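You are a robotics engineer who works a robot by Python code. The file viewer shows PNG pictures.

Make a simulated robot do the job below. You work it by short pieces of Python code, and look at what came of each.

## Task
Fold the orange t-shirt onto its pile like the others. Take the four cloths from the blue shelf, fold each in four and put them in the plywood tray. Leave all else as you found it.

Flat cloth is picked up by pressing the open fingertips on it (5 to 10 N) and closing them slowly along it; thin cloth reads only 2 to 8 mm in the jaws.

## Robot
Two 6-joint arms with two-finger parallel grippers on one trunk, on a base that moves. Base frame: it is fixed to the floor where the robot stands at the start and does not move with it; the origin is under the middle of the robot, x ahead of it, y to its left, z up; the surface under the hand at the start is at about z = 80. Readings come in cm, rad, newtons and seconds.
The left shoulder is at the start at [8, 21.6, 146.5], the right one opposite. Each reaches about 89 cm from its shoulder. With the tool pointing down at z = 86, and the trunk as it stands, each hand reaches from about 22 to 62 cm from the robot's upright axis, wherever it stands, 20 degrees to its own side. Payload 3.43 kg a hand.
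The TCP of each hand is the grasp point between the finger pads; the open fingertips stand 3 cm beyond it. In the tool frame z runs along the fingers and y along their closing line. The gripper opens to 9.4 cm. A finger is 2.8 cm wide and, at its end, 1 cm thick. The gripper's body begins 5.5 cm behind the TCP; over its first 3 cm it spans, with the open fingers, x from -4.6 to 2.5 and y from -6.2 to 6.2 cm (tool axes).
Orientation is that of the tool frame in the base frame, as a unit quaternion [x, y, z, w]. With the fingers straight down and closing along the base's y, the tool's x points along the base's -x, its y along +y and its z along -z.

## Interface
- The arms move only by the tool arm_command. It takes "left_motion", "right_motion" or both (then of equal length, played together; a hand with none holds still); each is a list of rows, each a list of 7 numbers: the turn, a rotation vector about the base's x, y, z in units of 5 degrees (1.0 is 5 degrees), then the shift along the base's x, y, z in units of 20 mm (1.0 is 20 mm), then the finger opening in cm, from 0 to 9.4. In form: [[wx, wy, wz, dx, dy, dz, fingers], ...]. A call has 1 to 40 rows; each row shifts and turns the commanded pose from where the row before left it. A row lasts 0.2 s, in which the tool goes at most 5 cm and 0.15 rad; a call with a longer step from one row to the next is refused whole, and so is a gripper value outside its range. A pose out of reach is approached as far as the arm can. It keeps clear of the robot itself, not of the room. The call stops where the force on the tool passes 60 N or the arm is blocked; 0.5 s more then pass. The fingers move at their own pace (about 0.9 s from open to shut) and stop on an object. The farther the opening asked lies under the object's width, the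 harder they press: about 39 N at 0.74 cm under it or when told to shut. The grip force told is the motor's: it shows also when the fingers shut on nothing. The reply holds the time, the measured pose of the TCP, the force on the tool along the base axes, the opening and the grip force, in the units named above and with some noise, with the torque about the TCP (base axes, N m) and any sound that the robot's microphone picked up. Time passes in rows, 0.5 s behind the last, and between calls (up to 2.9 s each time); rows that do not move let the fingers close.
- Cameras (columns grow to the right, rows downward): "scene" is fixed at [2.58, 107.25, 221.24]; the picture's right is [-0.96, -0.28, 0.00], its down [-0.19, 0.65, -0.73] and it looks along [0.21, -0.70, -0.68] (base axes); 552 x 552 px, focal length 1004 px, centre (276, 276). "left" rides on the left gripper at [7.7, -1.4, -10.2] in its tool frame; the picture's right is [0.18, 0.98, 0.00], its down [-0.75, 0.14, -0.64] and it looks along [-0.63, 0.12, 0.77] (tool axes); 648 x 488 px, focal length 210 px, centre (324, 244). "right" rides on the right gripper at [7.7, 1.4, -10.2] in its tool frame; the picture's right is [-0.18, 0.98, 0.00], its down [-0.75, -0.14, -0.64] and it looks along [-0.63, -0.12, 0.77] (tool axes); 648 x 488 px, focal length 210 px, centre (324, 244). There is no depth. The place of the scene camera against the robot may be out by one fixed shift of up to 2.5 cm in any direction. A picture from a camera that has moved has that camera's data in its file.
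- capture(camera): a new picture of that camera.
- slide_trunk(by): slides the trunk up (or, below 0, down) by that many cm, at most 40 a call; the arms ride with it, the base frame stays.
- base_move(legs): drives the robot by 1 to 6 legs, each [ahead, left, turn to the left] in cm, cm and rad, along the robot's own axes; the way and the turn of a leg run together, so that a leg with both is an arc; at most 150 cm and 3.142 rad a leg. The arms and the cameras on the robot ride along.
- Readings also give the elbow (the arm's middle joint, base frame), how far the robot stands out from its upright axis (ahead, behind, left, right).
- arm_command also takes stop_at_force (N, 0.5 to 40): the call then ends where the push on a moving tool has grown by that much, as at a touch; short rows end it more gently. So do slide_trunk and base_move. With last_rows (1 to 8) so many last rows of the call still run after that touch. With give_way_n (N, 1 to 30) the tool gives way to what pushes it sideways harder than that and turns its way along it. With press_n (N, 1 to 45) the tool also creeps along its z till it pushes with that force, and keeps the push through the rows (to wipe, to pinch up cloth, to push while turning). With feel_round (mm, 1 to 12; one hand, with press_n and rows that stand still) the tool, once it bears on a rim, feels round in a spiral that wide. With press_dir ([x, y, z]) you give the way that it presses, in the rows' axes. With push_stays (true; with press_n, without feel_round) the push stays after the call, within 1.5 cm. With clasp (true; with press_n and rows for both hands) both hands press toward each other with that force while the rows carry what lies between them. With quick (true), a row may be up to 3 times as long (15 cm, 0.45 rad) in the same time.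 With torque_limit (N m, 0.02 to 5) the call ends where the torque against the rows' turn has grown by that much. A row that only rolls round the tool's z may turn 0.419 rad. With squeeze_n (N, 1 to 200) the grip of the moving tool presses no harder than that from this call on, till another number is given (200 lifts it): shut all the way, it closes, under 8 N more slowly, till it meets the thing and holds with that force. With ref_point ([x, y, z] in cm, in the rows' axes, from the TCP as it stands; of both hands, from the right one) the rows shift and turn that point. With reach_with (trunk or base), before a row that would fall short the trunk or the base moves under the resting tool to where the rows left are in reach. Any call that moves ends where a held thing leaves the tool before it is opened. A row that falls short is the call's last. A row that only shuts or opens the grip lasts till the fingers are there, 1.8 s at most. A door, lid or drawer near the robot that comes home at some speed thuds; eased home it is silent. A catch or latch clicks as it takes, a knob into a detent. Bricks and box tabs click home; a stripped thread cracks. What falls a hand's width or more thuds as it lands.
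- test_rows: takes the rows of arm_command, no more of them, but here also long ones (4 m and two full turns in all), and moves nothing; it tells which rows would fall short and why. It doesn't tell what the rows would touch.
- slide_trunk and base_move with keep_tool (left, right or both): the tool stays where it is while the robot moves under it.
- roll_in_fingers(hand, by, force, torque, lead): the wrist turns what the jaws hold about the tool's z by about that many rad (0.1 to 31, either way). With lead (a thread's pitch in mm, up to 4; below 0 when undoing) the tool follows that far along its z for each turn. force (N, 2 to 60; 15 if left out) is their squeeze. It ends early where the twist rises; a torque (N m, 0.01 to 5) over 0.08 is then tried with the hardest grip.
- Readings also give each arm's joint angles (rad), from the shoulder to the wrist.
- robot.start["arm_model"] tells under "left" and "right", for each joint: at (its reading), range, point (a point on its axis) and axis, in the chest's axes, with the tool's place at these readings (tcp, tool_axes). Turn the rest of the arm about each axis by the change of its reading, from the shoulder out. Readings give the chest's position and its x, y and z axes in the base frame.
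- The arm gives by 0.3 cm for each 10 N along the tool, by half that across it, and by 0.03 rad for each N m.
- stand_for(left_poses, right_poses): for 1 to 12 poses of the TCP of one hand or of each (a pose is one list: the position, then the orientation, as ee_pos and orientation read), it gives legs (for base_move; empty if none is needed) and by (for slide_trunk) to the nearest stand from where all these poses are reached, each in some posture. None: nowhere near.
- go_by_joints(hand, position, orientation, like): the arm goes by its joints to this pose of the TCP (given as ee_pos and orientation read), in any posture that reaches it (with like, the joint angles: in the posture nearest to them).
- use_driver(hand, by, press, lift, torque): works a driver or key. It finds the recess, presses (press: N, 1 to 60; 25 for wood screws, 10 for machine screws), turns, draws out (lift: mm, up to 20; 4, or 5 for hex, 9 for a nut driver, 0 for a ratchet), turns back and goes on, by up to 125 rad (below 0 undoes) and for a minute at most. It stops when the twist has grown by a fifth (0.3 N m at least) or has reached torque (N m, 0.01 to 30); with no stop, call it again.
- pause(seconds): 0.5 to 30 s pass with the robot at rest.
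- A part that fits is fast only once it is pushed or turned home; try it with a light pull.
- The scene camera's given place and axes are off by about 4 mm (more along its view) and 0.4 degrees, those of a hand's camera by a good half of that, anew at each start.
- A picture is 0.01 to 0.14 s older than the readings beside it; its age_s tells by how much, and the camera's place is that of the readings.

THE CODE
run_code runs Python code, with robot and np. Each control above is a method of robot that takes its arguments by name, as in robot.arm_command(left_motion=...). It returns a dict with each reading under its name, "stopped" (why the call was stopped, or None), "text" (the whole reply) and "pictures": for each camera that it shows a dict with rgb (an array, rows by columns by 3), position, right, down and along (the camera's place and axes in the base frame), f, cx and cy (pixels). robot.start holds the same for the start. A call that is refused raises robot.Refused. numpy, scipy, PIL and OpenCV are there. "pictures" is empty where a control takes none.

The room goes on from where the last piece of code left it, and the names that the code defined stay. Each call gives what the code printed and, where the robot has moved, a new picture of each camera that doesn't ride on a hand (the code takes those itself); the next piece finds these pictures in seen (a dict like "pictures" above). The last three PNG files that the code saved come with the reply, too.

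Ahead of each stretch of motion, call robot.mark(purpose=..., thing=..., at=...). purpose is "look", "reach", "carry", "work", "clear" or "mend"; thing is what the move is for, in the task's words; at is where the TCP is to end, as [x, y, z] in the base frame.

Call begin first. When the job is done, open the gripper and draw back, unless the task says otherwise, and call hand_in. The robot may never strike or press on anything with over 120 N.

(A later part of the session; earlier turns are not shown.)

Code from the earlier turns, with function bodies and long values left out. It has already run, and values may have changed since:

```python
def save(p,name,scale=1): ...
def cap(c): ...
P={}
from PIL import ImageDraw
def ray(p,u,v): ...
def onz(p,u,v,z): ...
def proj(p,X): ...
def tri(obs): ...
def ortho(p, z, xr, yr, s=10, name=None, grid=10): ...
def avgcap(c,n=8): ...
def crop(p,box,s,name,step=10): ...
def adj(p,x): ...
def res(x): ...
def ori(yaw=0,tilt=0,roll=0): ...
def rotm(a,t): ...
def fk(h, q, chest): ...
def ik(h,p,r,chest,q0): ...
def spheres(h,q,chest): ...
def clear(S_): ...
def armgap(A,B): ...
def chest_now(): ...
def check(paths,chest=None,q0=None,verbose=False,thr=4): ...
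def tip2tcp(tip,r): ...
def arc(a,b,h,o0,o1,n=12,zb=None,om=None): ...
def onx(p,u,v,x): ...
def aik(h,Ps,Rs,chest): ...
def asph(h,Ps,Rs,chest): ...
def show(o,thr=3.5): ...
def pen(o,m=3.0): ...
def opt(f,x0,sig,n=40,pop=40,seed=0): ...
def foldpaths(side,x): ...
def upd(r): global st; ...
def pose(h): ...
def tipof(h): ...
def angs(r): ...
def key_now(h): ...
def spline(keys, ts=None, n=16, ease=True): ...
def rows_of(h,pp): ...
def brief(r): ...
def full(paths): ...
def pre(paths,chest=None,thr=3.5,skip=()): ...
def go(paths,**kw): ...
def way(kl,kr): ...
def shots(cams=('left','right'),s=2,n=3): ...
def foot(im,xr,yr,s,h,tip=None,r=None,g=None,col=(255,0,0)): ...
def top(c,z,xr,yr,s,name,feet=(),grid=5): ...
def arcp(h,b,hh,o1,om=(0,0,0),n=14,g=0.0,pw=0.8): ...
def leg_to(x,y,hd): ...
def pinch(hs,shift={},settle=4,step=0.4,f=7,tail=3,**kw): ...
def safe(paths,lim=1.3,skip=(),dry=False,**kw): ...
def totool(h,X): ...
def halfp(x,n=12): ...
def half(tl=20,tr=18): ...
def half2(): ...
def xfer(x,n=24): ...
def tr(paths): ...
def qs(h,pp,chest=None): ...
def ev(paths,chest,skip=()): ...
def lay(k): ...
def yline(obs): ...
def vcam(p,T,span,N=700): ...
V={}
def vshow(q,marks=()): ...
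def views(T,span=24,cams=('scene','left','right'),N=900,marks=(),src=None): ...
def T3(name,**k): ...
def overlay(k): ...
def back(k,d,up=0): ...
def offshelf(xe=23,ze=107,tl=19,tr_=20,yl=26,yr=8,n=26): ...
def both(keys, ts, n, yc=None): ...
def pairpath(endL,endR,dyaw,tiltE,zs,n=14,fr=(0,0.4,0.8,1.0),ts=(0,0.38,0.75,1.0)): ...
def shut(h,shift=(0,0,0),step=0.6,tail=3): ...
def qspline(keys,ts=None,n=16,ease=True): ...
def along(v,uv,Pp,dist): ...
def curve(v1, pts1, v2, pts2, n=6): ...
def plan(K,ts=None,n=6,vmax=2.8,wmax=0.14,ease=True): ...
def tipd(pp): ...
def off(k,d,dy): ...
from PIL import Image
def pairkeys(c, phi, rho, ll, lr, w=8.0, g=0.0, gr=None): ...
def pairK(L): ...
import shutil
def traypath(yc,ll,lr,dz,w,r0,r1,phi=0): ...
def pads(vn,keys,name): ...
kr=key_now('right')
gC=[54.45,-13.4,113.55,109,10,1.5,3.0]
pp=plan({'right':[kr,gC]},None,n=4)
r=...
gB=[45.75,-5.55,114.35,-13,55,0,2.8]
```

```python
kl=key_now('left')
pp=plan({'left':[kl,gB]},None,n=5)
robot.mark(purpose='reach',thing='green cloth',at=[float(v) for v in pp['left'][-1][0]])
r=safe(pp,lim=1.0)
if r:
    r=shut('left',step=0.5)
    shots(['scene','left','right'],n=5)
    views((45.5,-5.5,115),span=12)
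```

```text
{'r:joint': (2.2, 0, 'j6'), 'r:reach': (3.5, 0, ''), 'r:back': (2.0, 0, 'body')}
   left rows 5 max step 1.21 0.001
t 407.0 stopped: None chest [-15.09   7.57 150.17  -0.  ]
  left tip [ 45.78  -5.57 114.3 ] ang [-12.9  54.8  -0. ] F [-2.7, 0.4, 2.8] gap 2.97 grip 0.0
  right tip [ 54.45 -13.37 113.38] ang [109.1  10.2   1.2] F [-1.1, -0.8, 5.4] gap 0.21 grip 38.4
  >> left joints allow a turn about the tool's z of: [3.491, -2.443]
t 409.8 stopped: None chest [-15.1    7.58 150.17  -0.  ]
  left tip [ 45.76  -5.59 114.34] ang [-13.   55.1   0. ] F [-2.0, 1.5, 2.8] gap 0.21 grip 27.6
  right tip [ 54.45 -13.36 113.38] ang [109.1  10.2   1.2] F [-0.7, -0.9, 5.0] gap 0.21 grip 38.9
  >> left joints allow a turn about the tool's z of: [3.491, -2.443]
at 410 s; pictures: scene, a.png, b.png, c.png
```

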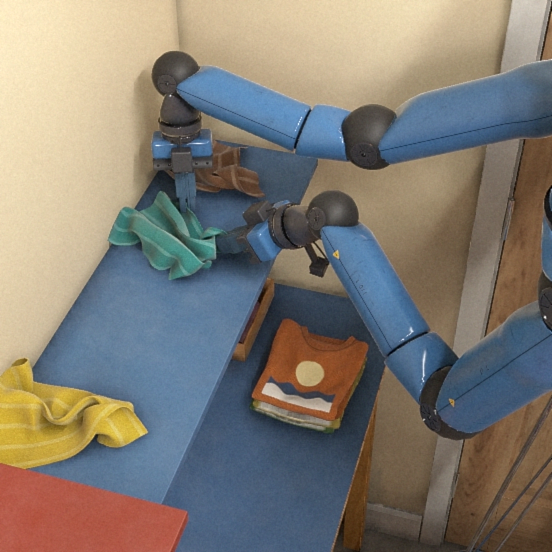

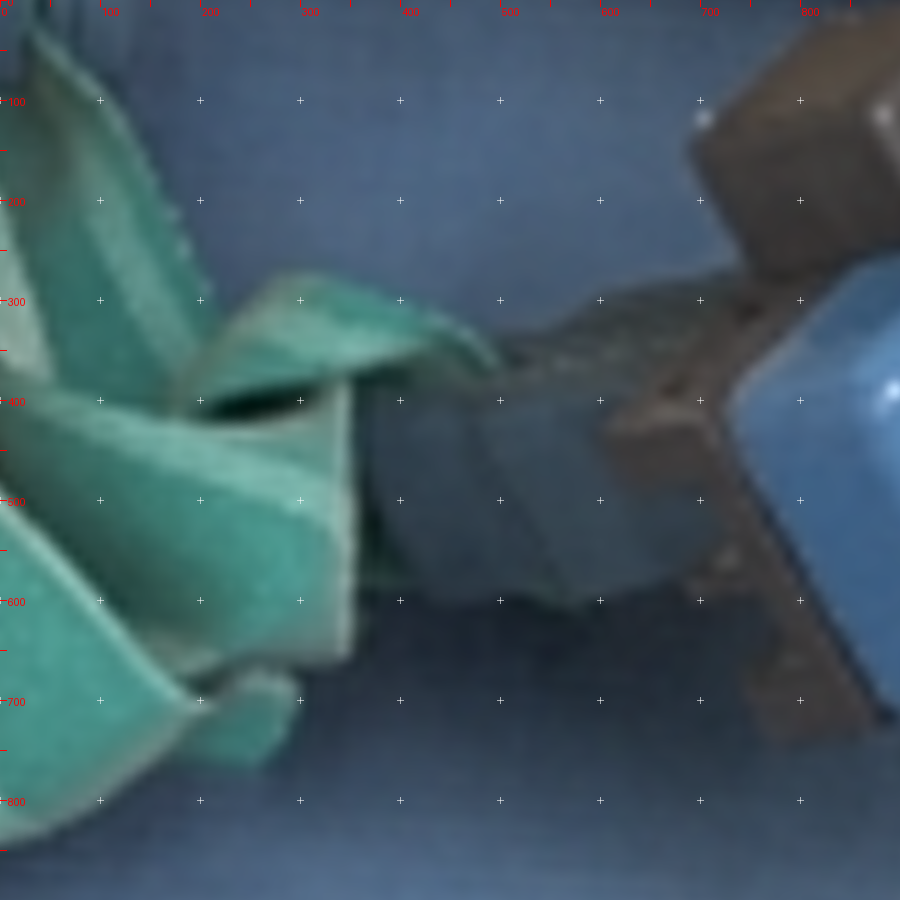

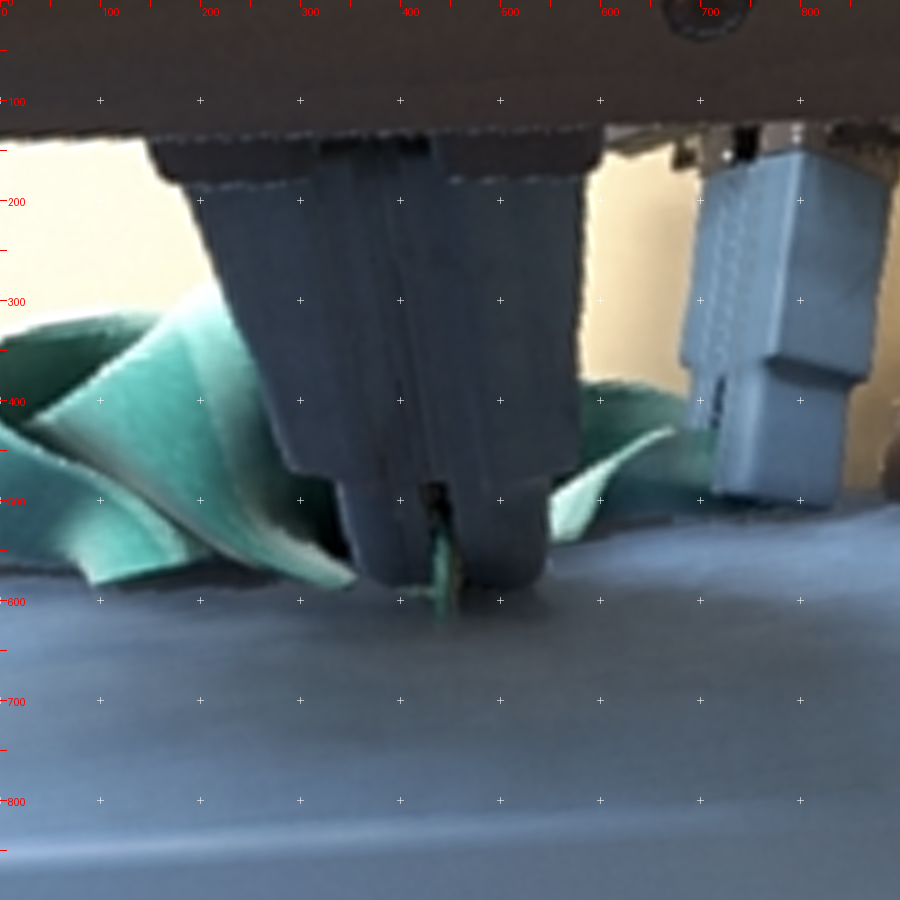

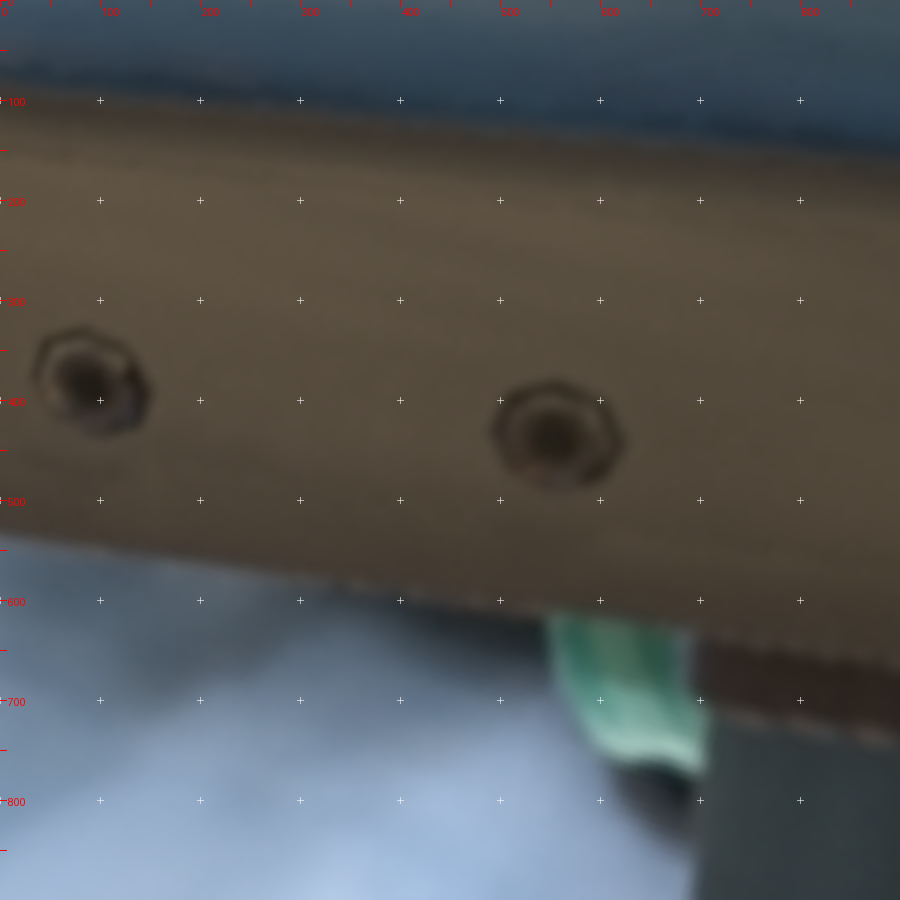

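```python
kl,kr=key_now('left'),key_now('right')
K={'left':[kl,[42.5,-2.5,118.5,-30,46,16,0],[33,7,119.5,-65,22,36,0],[24.5,19.5,113.5,-88,-2,33,0],[21,27,108,-90,-6,26,0]],
   'right':[kr,[52,-13,117,104,8,-15,0],[38.5,-9,119.5,95,4,-37,0],[25.5,1,113.5,90,2,-35,0],[21,7.5,108,90,0,-26,0]]}
pp=plan(K,[0,1,2.3,3.8,4.8],n=22,vmax=3.2,wmax=0.14); print(tipd(pp))
safe(pp,dry=True)
```

```text
[11.7, 11.9, 12.1, 12.4, 12.8, 13.2, 13.6, 14.2, 14.7, 15.1, 15.5, 15.9, 16.3, 16.9, 17.4, 17.7, 17.9, 18.0, 18.2, 18.3, 18.6, 18.8, 19.0, 19.1, 19.2, 19.3, 19.4, 19.5]
{'l:joint': (0.3, 22, 'j4'), 'r:joint': (1.0, 6, 'j6'), 'r:reach': (3.5, 0, ''), 'r:back': (2.0, 0, 'body'), 'r:in:joint': (2.4, 27, 'j1')}
   left rows 27 max step 2.62 0.128
   right rows 27 max step 3.16 0.093
ok (dry)
at 410 s; pictures: scene
```

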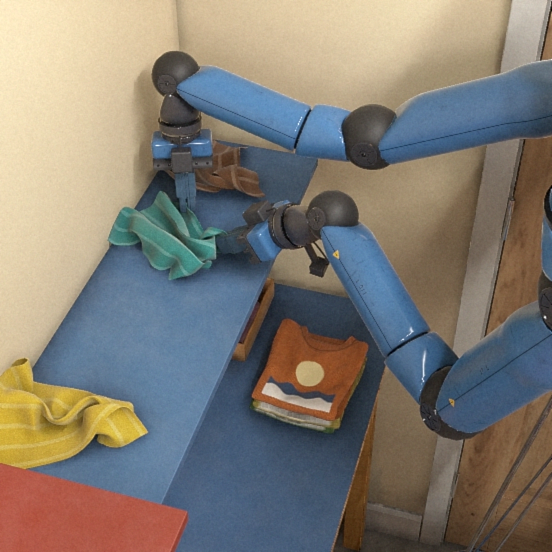

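```python
robot.mark(purpose='carry',thing='green cloth',at=[float(v) for v in pp['left'][-1][0]])
r=safe(pp)
if r:
    shots(['scene','left','right'],n=3)
    views((21,17,97),span=36)
    Image.fromarray(P['left']['rgb']).resize((1296,976),Image.LANCZOS).save('b.png')
    Image.fromarray(P['right']['rgb']).resize((1296,976),Image.LANCZOS).save('c.png')
```

```text
{'l:joint': (0.3, 22, 'j4'), 'r:joint': (1.0, 6, 'j6'), 'r:reach': (3.5, 0, ''), 'r:back': (2.0, 0, 'body'), 'r:in:joint': (2.4, 27, 'j1')}
   left rows 27 max step 2.62 0.128
   right rows 27 max step 3.16 0.093
t 416.2 stopped: None chest [-14.99   7.57 150.17  -0.  ]
  left tip [ 21.12  27.05 107.94] ang [-89.9  -6.4  26. ] F [-0.3, -0.8, 1.4] gap 0.21 grip 27.1
  right tip [ 21.02   7.54 107.62] ang [ 89.9  -0.1 -25.9] F [0.3, -0.6, -0.7] gap 0.21 grip 38.3
  >> left joints allow a turn about the tool's z of: [1.571, -4.363]
  >> right joints allow a turn about the tool's z of: [3.84, -2.094]
at 418 s; pictures: scene, a.png, b.png, c.png
```

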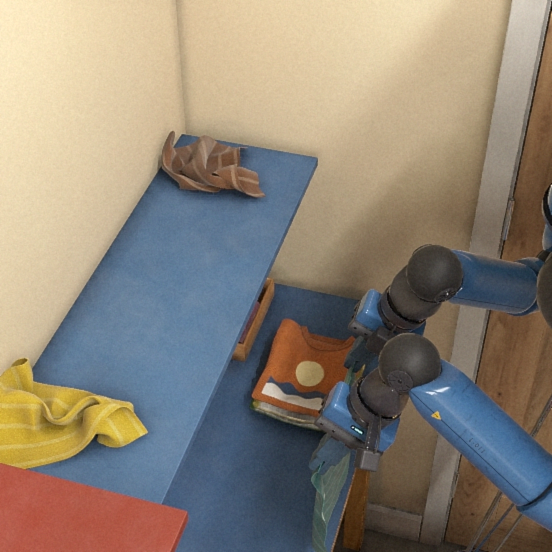

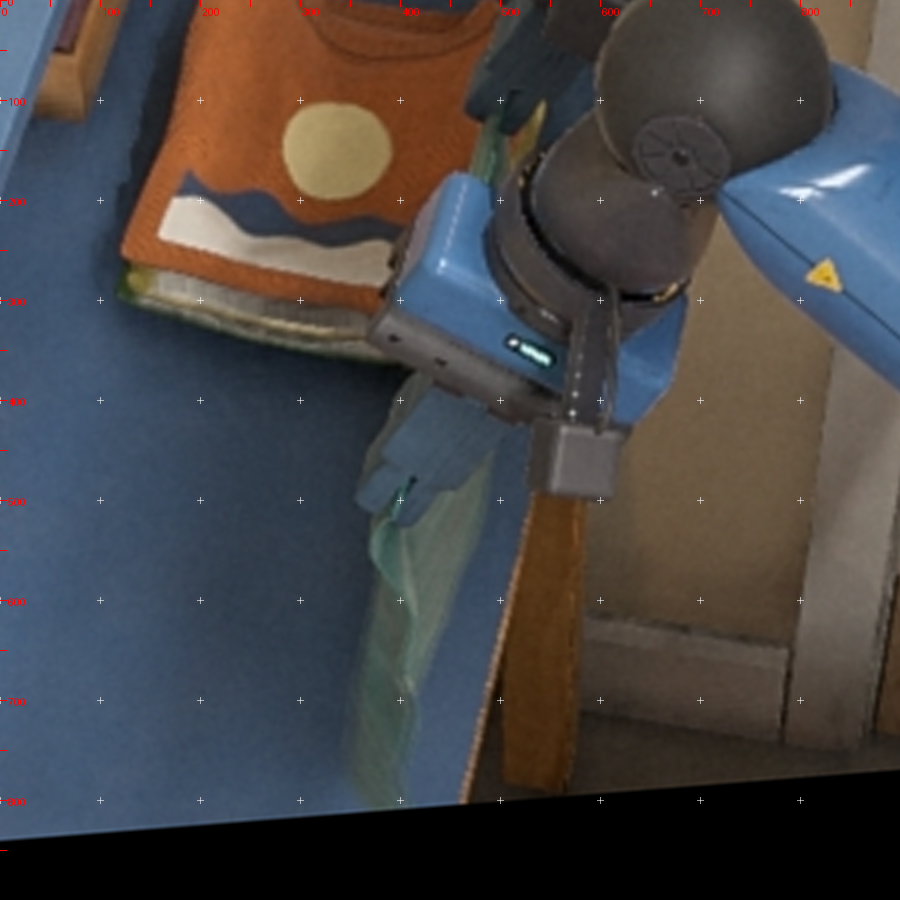

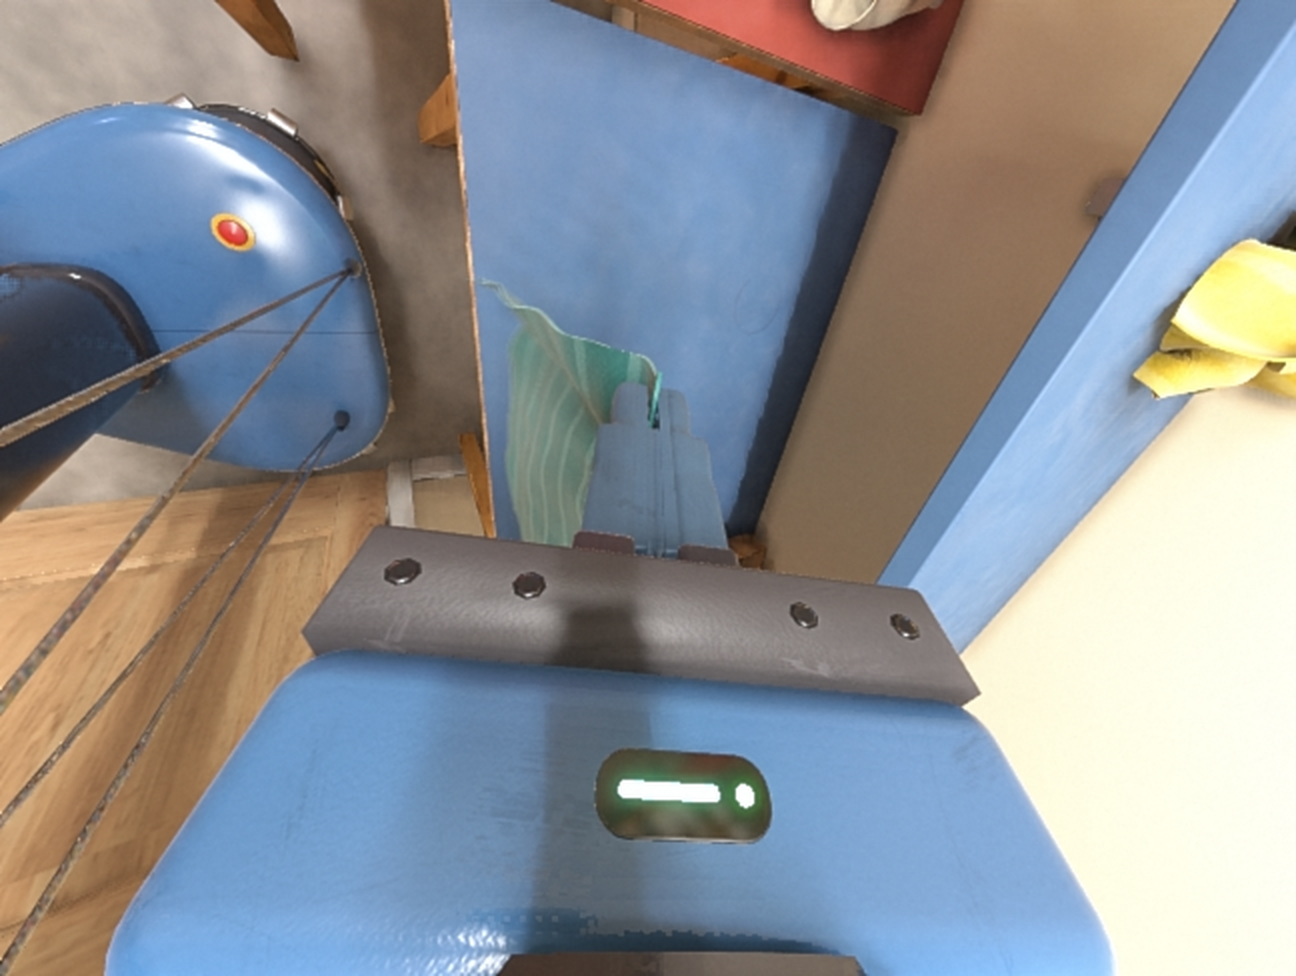

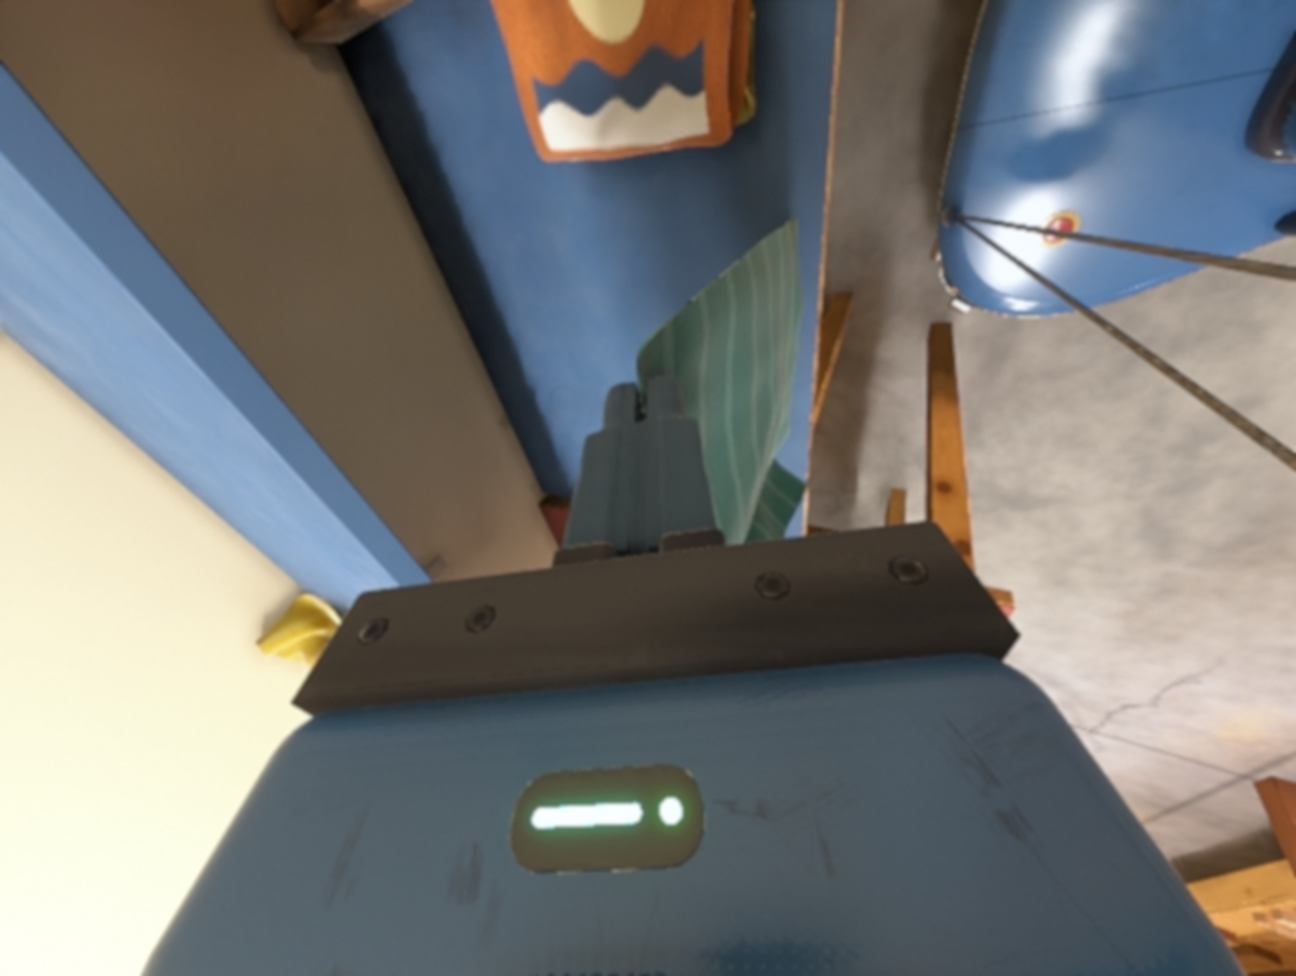

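```python
X,e=tri([(P['left'],483/2,283/2),(P['right'],806/2,485/2)]); print('left bottom',X.round(2),e)
for x in (20,21,22,23): print('right bottom if x',x,onx(P['right'],795/2,218/2,x).round(1))
views((21,17,100),span=34,cams=('scene','left','right'))
```

```text
left bottom [18.56 27.45 86.86] [array([-2.9, -0.2]), array([-2. , -0.1])]
right bottom if x 20 [20.   5.4 86.8]
right bottom if x 21 [21.   6.3 81.5]
right bottom if x 22 [22.   7.3 76.2]
right bottom if x 23 [23.   8.2 70.9]
at 418 s; pictures: a.png, b.png, c.png
```

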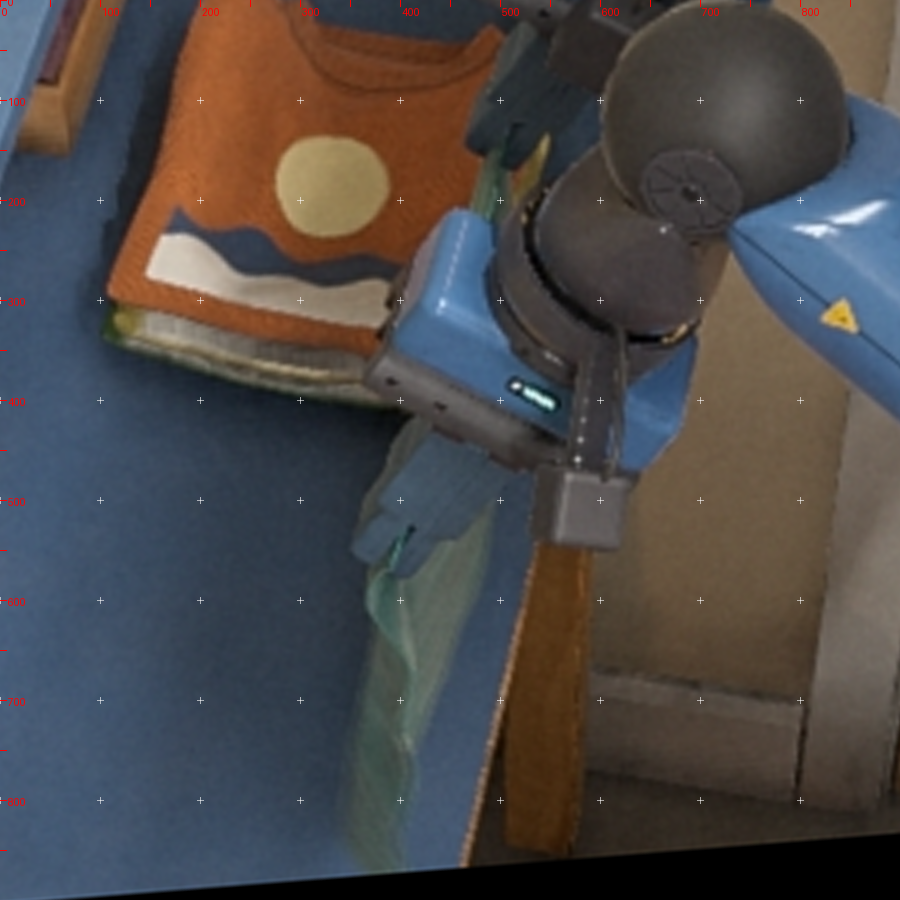

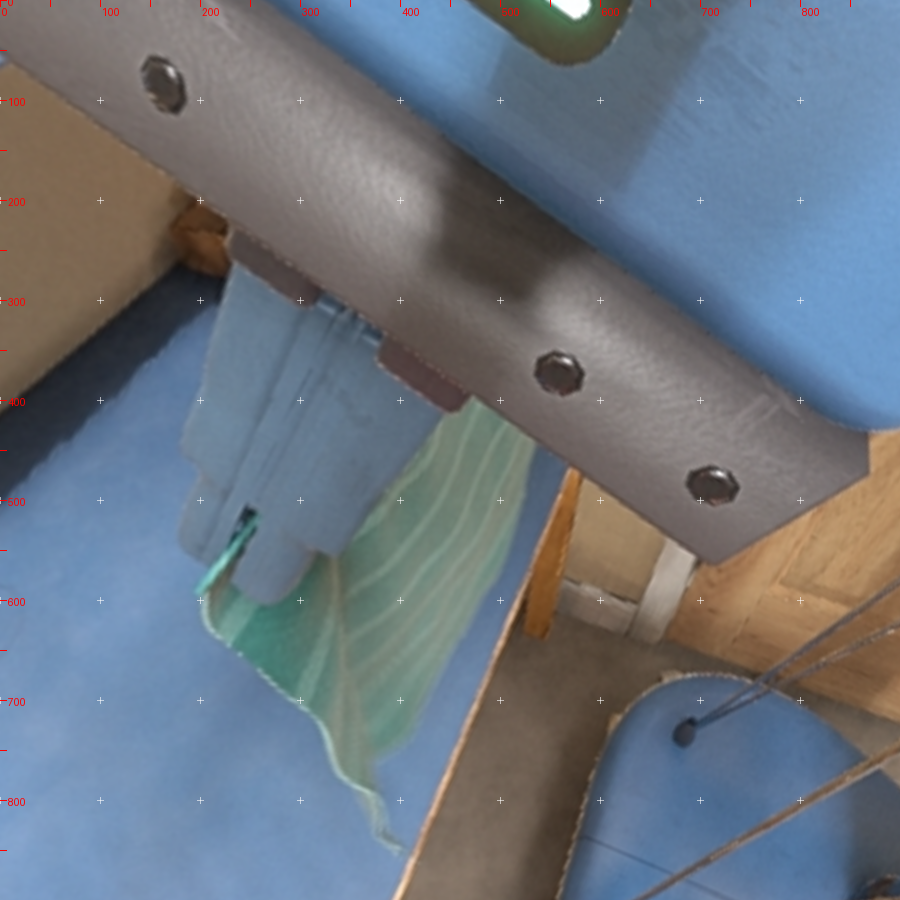

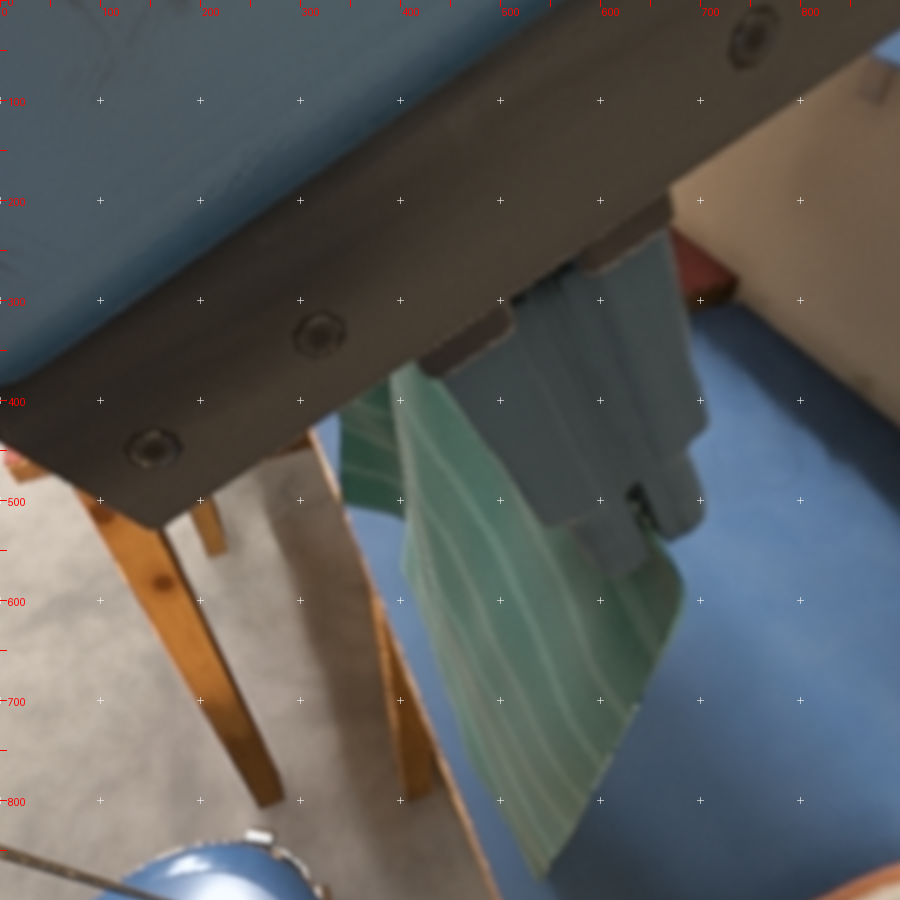

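```python
kl,kr=key_now('left'),key_now('right')
path=[(16.8,103.5,20),(15.9,94,7),(18.8,87.5,6),(27,85.2,12),(42.6,84.6,27)]
K={'left':[kl]+[[x,28.0,z,-90,-6,r,0] for x,z,r in path],'right':[kr]+[[x,7.2,z,90,0,-r,0] for x,z,r in path]}
pp=plan(K,[0,1.0,2.0,2.7,3.7,5.5],n=27,vmax=3.2)
robot.mark(purpose='work',thing='green cloth',at=[float(v) for v in pp['left'][-1][0]])
r=safe(pp,skip=('table',),lim=1.3)
if r:
    shots(['scene','left','right'])
    top('scene',80.3,(16,50),(0,36),24,'a.png',grid=2)
    top('left',80.3,(16,50),(0,36),24,'b.png',feet=('left','right'),grid=2)
    top('right',80.3,(16,50),(0,36),24,'c.png',feet=('left','right'),grid=2)
```

```text
{'l:joint': (0.6, 3, 'j4'), 'r:joint': (2.9, 2, 'j6'), 'r:in:joint': (1.3, 5, 'j1')}
   left rows 27 max step 3.01 0.07
   right rows 27 max step 3.01 0.07
t 423.6 stopped: None chest [-14.93   7.56 150.17  -0.  ]
  left tip [42.54 27.75 84.56] ang [-90.5  -5.7  26.7] F [-1.8, -6.4, -0.7] gap 0.21 grip 27.5
  right tip [42.63  7.5  84.63] ang [ 90.1   0.8 -27. ] F [-0.3, 6.5, -1.6] gap 0.21 grip 38.7
  >> left joints allow a turn about the tool's z of: [1.571, -4.363]
  >> right joints allow a turn about the tool's z of: [3.84, -1.92]
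at 424 s; pictures: scene, a.png, b.png, c.png
```

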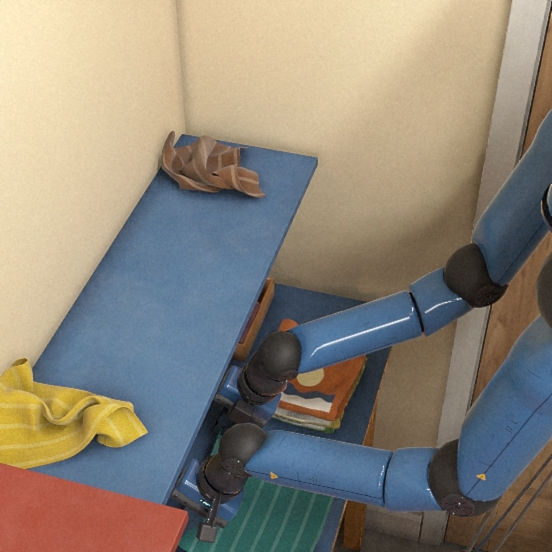

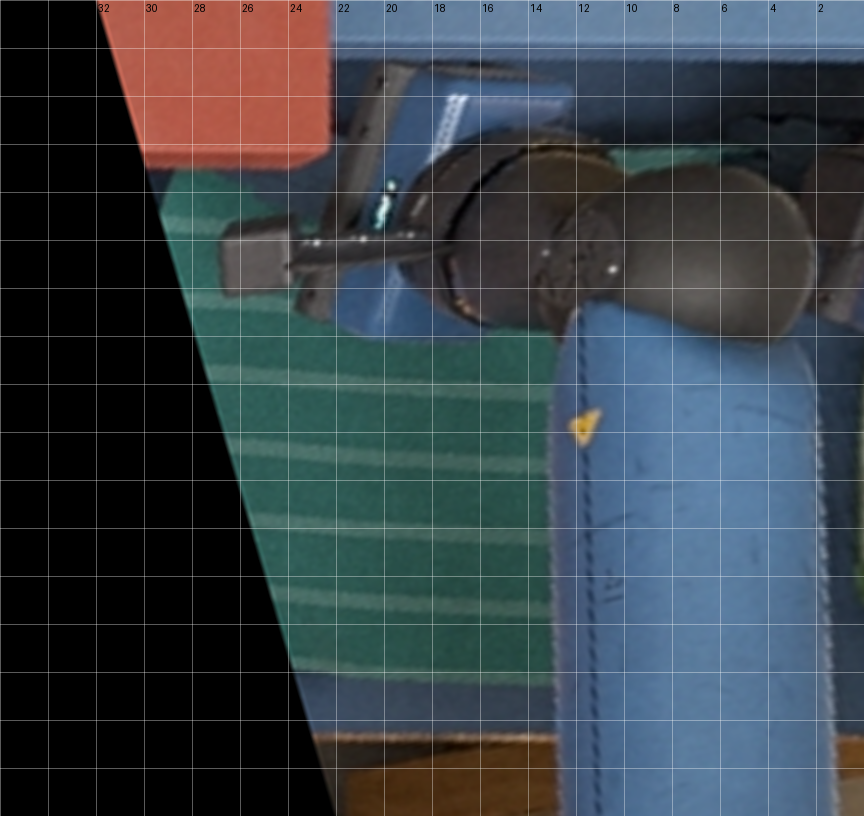

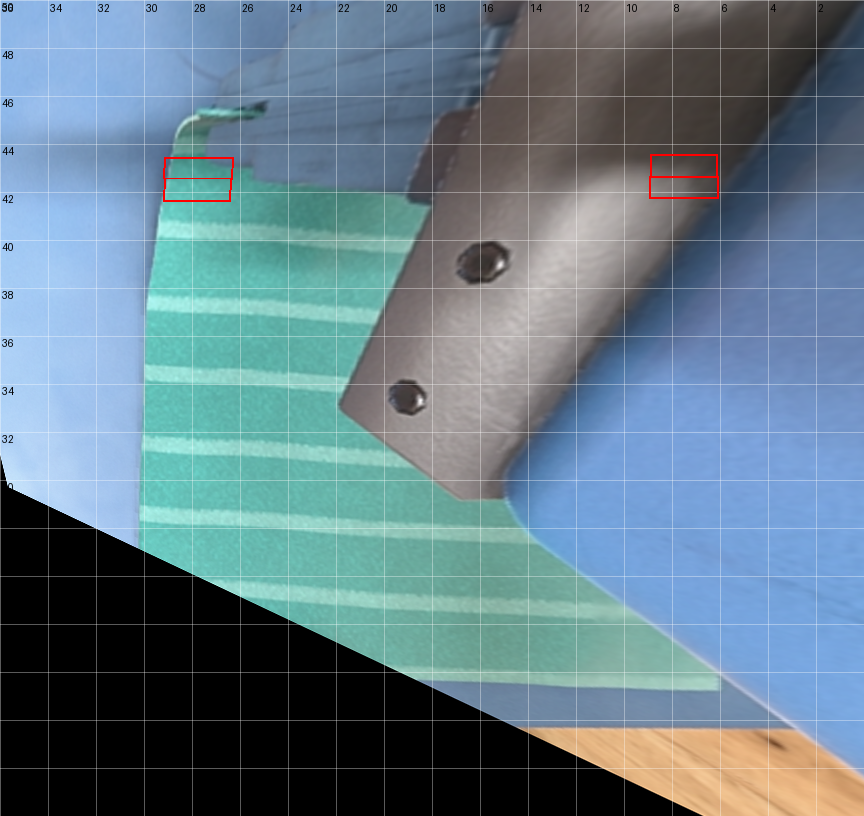

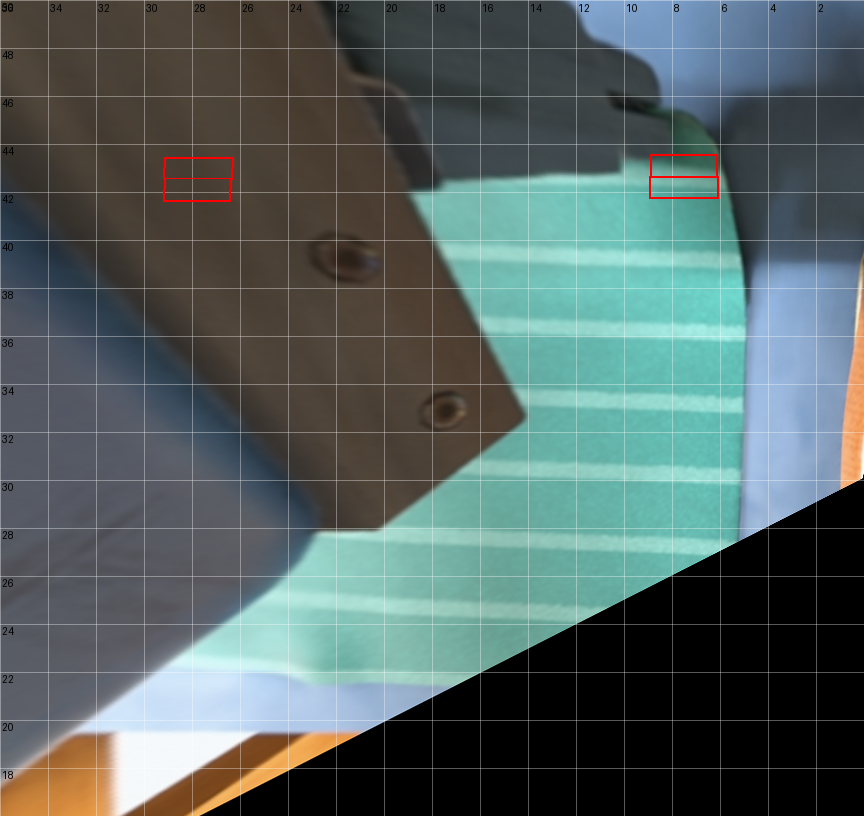

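```python
kl,kr=key_now('left'),key_now('right')
# the hands give under the pull: aim from the measured poses
K={'left':[kl,[34.6,27.9,86.6,-90,-6,27,0],[28.5,28.15,84.7,-89,-6,31,0],[25.8,28.3,81.8,-88,-6,33,0]],
   'right':[kr,[33.4,7.95,86.6,91,0,-27,0],[26.5,8.25,84.6,92,0,-31,0],[23.8,8.4,81.6,92,0,-33,0]]}
pp=plan(K,[0,1,1.8,2.4],n=12,vmax=2.6); print(tipd(pp))
robot.mark(purpose='work',thing='green cloth',at=[float(v) for v in pp['left'][-1][0]])
r=safe(pp,skip=('table',),lim=1.3)
if r:
    shots(['scene','left','right'])
    top('scene',80.4,(16,42),(0,36),24,'a.png',grid=2)
    top('left',80.4,(16,42),(0,36),24,'b.png',feet=('left','right'),grid=2)
    top('right',80.4,(16,42),(0,36),24,'c.png',feet=('left','right'),grid=2)
```

```text
[20.3, 20.2, 20.2, 20.1, 20.1, 20.0, 20.0, 20.0, 20.0, 20.0, 20.0, 20.0, 20.0, 20.0]
{'r:in:joint': (2.3, 13, 'j1')}
   left rows 13 max step 2.09 0.026
   right rows 13 max step 2.39 0.027
t 426.6 stopped: None chest [-14.97   7.56 150.17  -0.  ]
  left tip [25.79 28.39 81.88] ang [-87.9  -6.   33.1] F [-0.6, -3.7, 0.9] gap 0.21 grip 27.4
  right tip [23.85  8.28 81.67] ang [ 92.1  -0.4 -32.9] F [2.7, 3.8, -1.5] gap 0.21 grip 38.6
  >> left joints allow a turn about the tool's z of: [1.745, -4.189]
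  >> right joints allow a turn about the tool's z of: [3.491, -2.443]
at 427 s; pictures: scene, a.png, b.png, c.png
```

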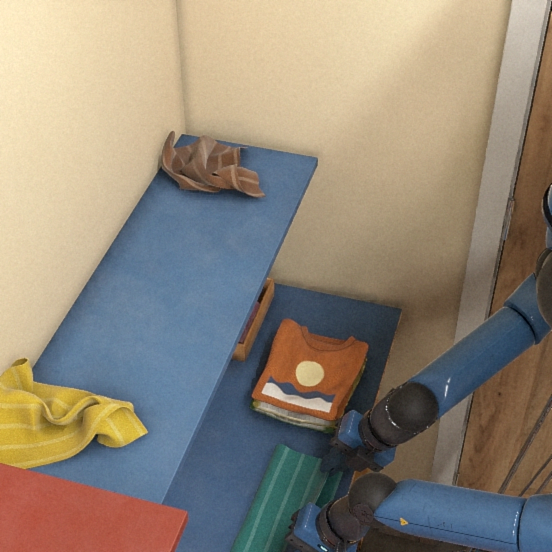

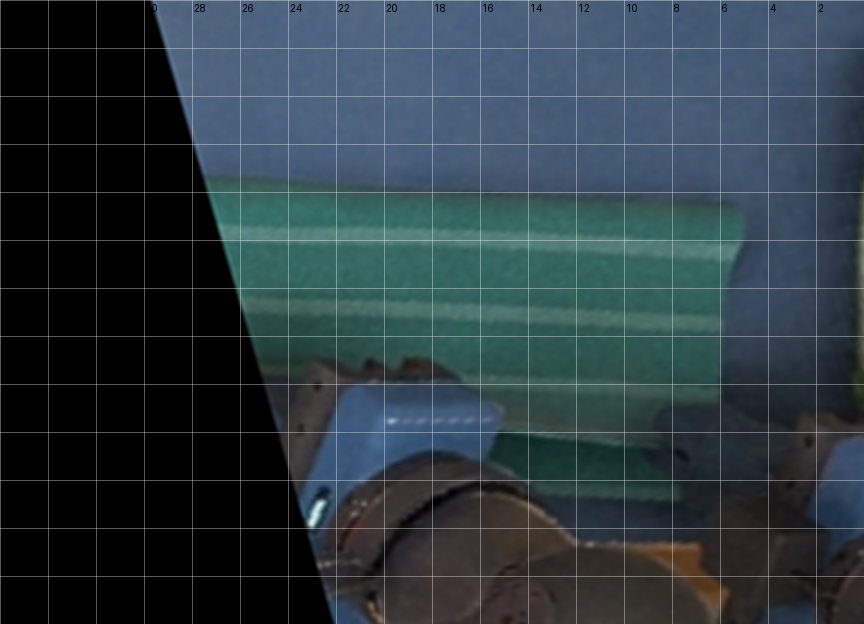

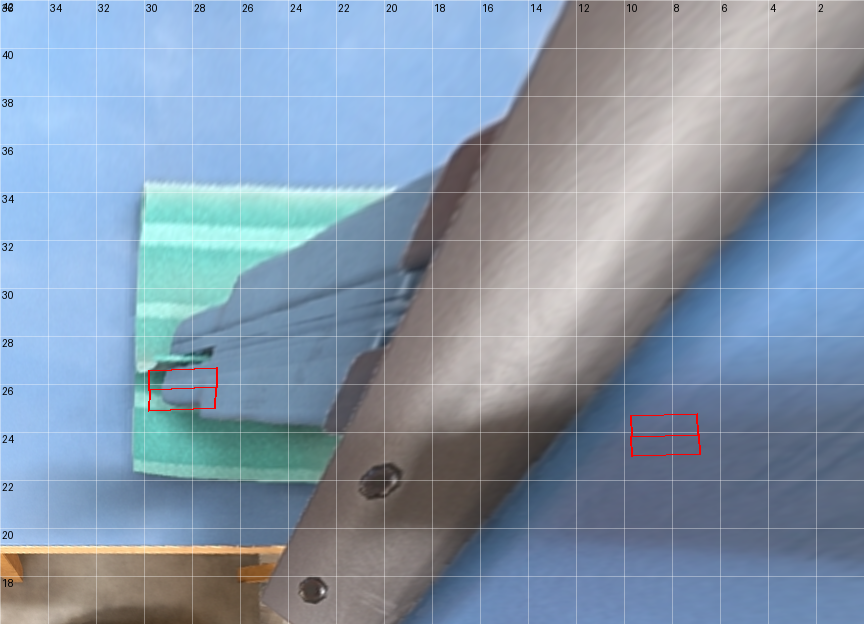

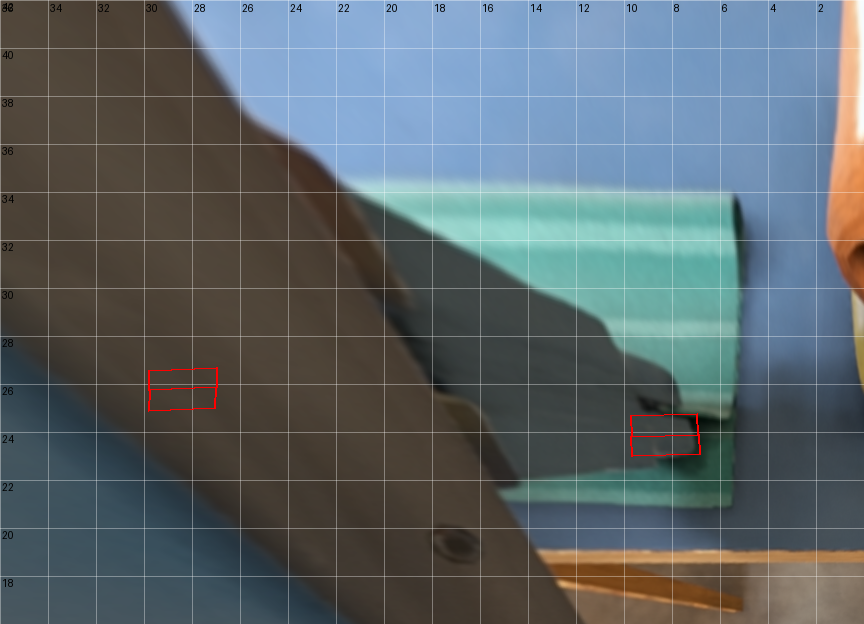

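```python
def release_to_hover(c,phi):
    kl,kr=key_now('left'),key_now('right')
    H=pairkeys((c[0],c[1],84.5),phi,0,30,9,7.5,7.6)
    def rel(k,s):
        a=[k[0],k[1],k[2]+0.4,*k[3:6],1.8]; b=[k[0]-1.1,k[1],k[2]+2.0,*k[3:6],1.9]; c_=[k[0]-2.0,k[1]-s*0.3,87.0,k[3]+12,k[4]+(5 if s>0 else 0),k[5]*0.85,2.6]
        return [k,a,b,c_]
    KL=rel(kl,1); KR=rel(kr,-1)
    KL+=[[22.5,(kl[1]+c[1])/2,88,-40,12,16,6],H['left']]; KR+=[[c[0]+1,c[1]-6.5,88.3,138,-4,-14,5.5],H['right']]
    return plan({'left':KL,'right':KR},[0,0.7,1.2,1.9,3.3,4.9],n=20,vmax=2.8,wmax=0.147)
pp=release_to_hover((28.0,17.7),87)
robot.mark(purpose='reach',thing='green cloth',at=[float(v) for v in pp['left'][-1][0]])
r=safe(pp,skip=('table',))
if r:
    shots(['scene','left','right'])
    top('scene',80.4,(16,42),(0,36),24,'a.png',feet=('left','right'),grid=2)
    top('left',80.4,(16,42),(0,36),24,'b.png',feet=('left','right'),grid=2)
    top('right',80.4,(16,42),(0,36),24,'c.png',feet=('left','right'),grid=2)
```

```text
{'arms': (2.1, 23, 'body/body'), 'r:in:joint': (1.7, 7, 'j1')}
   left rows 23 max step 1.39 0.146
   right rows 23 max step 2.21 0.136
t 432.9 stopped: None chest [-14.98   7.55 150.17  -0.  ]
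  left tip [24.21 18.06 84.45] ang [-3.  29.9  0.1] F [-0.5, 0.6, 1.8] gap 7.38 grip 0.1
  right tip [31.67 17.29 84.37] ang [177.1  -9.3  -0. ] F [-0.6, -1.0, -0.9] gap 7.65 grip 0.1
  >> left joints allow a turn about the tool's z of: [2.967, -2.443]
  >> right joints allow a turn about the tool's z of: [5.236, -0.698]
at 433 s; pictures: scene, a.png, b.png, c.png
```

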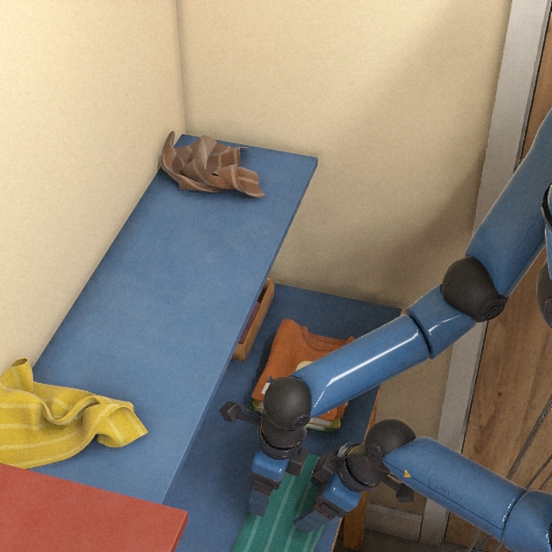

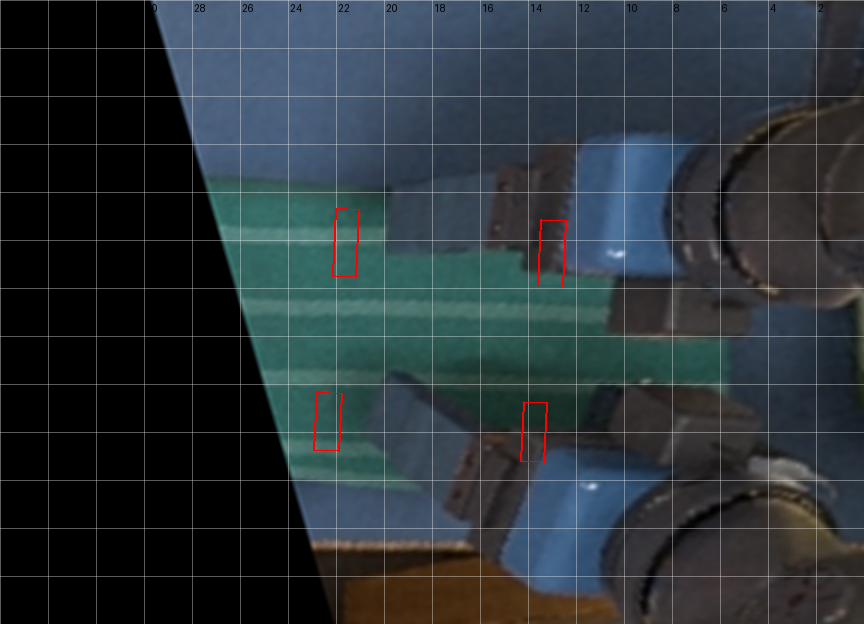

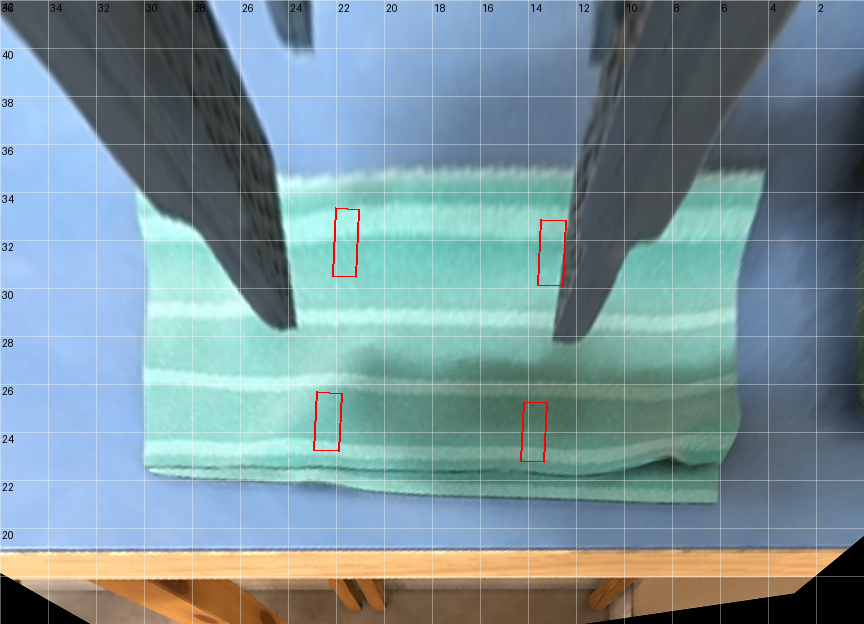

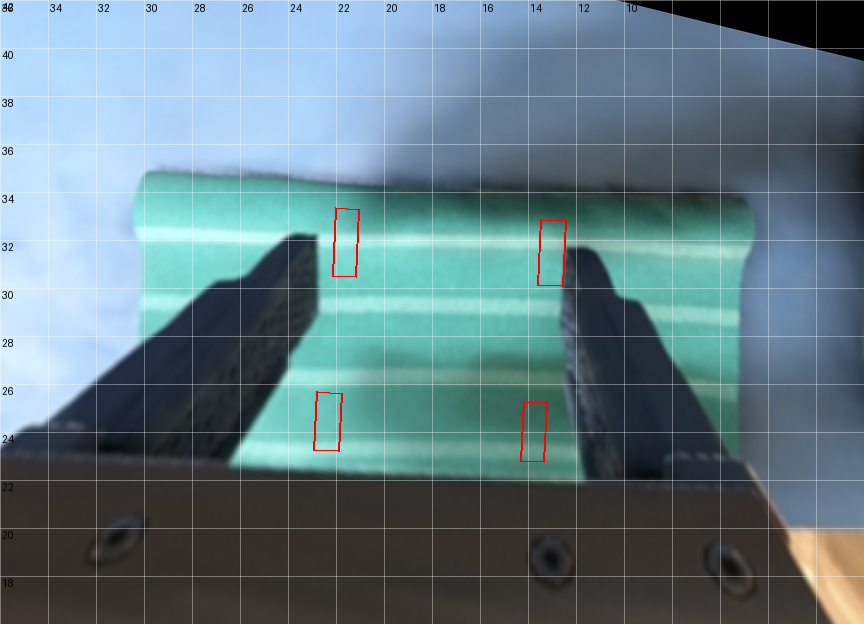

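```python
def centre_pinch(c,phi,w=7.4):
    kl,kr=key_now('left'),key_now('right')
    H=pairkeys((c[0],c[1],81.0),phi,0,30,9,w,7.6); H['left'][2]=81.25; H['right'][2]=80.8
    pp=plan({'left':[kl,H['left']],'right':[kr,H['right']]},None,n=4)
    r=safe(pp,skip=('table',))
    if r: r=pinch(['left','right'],settle=3,step=0.45,f=8,press_dir=[0,0,-1],tail=4)
    return r
robot.mark(purpose='reach',thing='green cloth',at=[23.3,17.9,83.6])
r=centre_pinch((28.5,17.8),88)
if r:
    shots(['scene','left','right'])
    views((28.5,17.8,82),span=26)
```

```text
{'r:reach': (2.0, 4, ''), 'arms': (1.8, 4, 'body/body')}
   left rows 4 max step 1.0 0.005
   right rows 4 max step 1.11 0.005
t 434.2 stopped: None chest [-14.97   7.56 150.17  -0.  ]
  left tip [24.87 17.98 81.29] ang [-2.  30.   0.1] F [-0.9, 0.7, 1.4] gap 7.38 grip 0.1
  right tip [32.21 17.71 80.82] ang [ 1.781e+02 -9.200e+00  1.000e-01] F [0.9, -2.4, -1.6] gap 7.65 grip 0.1
  >> left joints allow a turn about the tool's z of: [2.793, -2.269]
  >> right joints allow a turn about the tool's z of: [5.236, -0.698]
t 440.7 stopped: None chest [-15.14   7.53 150.17  -0.  ]
  left tip [24.93 17.8  80.92] ang [-1.9 30.4 -0.3] F [-0.9, 0.5, 7.6] gap 0.45 grip 27.0
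  right tip [32.21 17.8  80.38] ang [178.   -9.1  -0.2] F [0.1, -1.4, 8.8] gap 0.39 grip 39.0
  >> left joints allow a turn about the tool's z of: [2.793, -2.269]
  >> right joints allow a turn about the tool's z of: [5.236, -0.698]
at 441 s; pictures: scene, a.png, b.png, c.png
```

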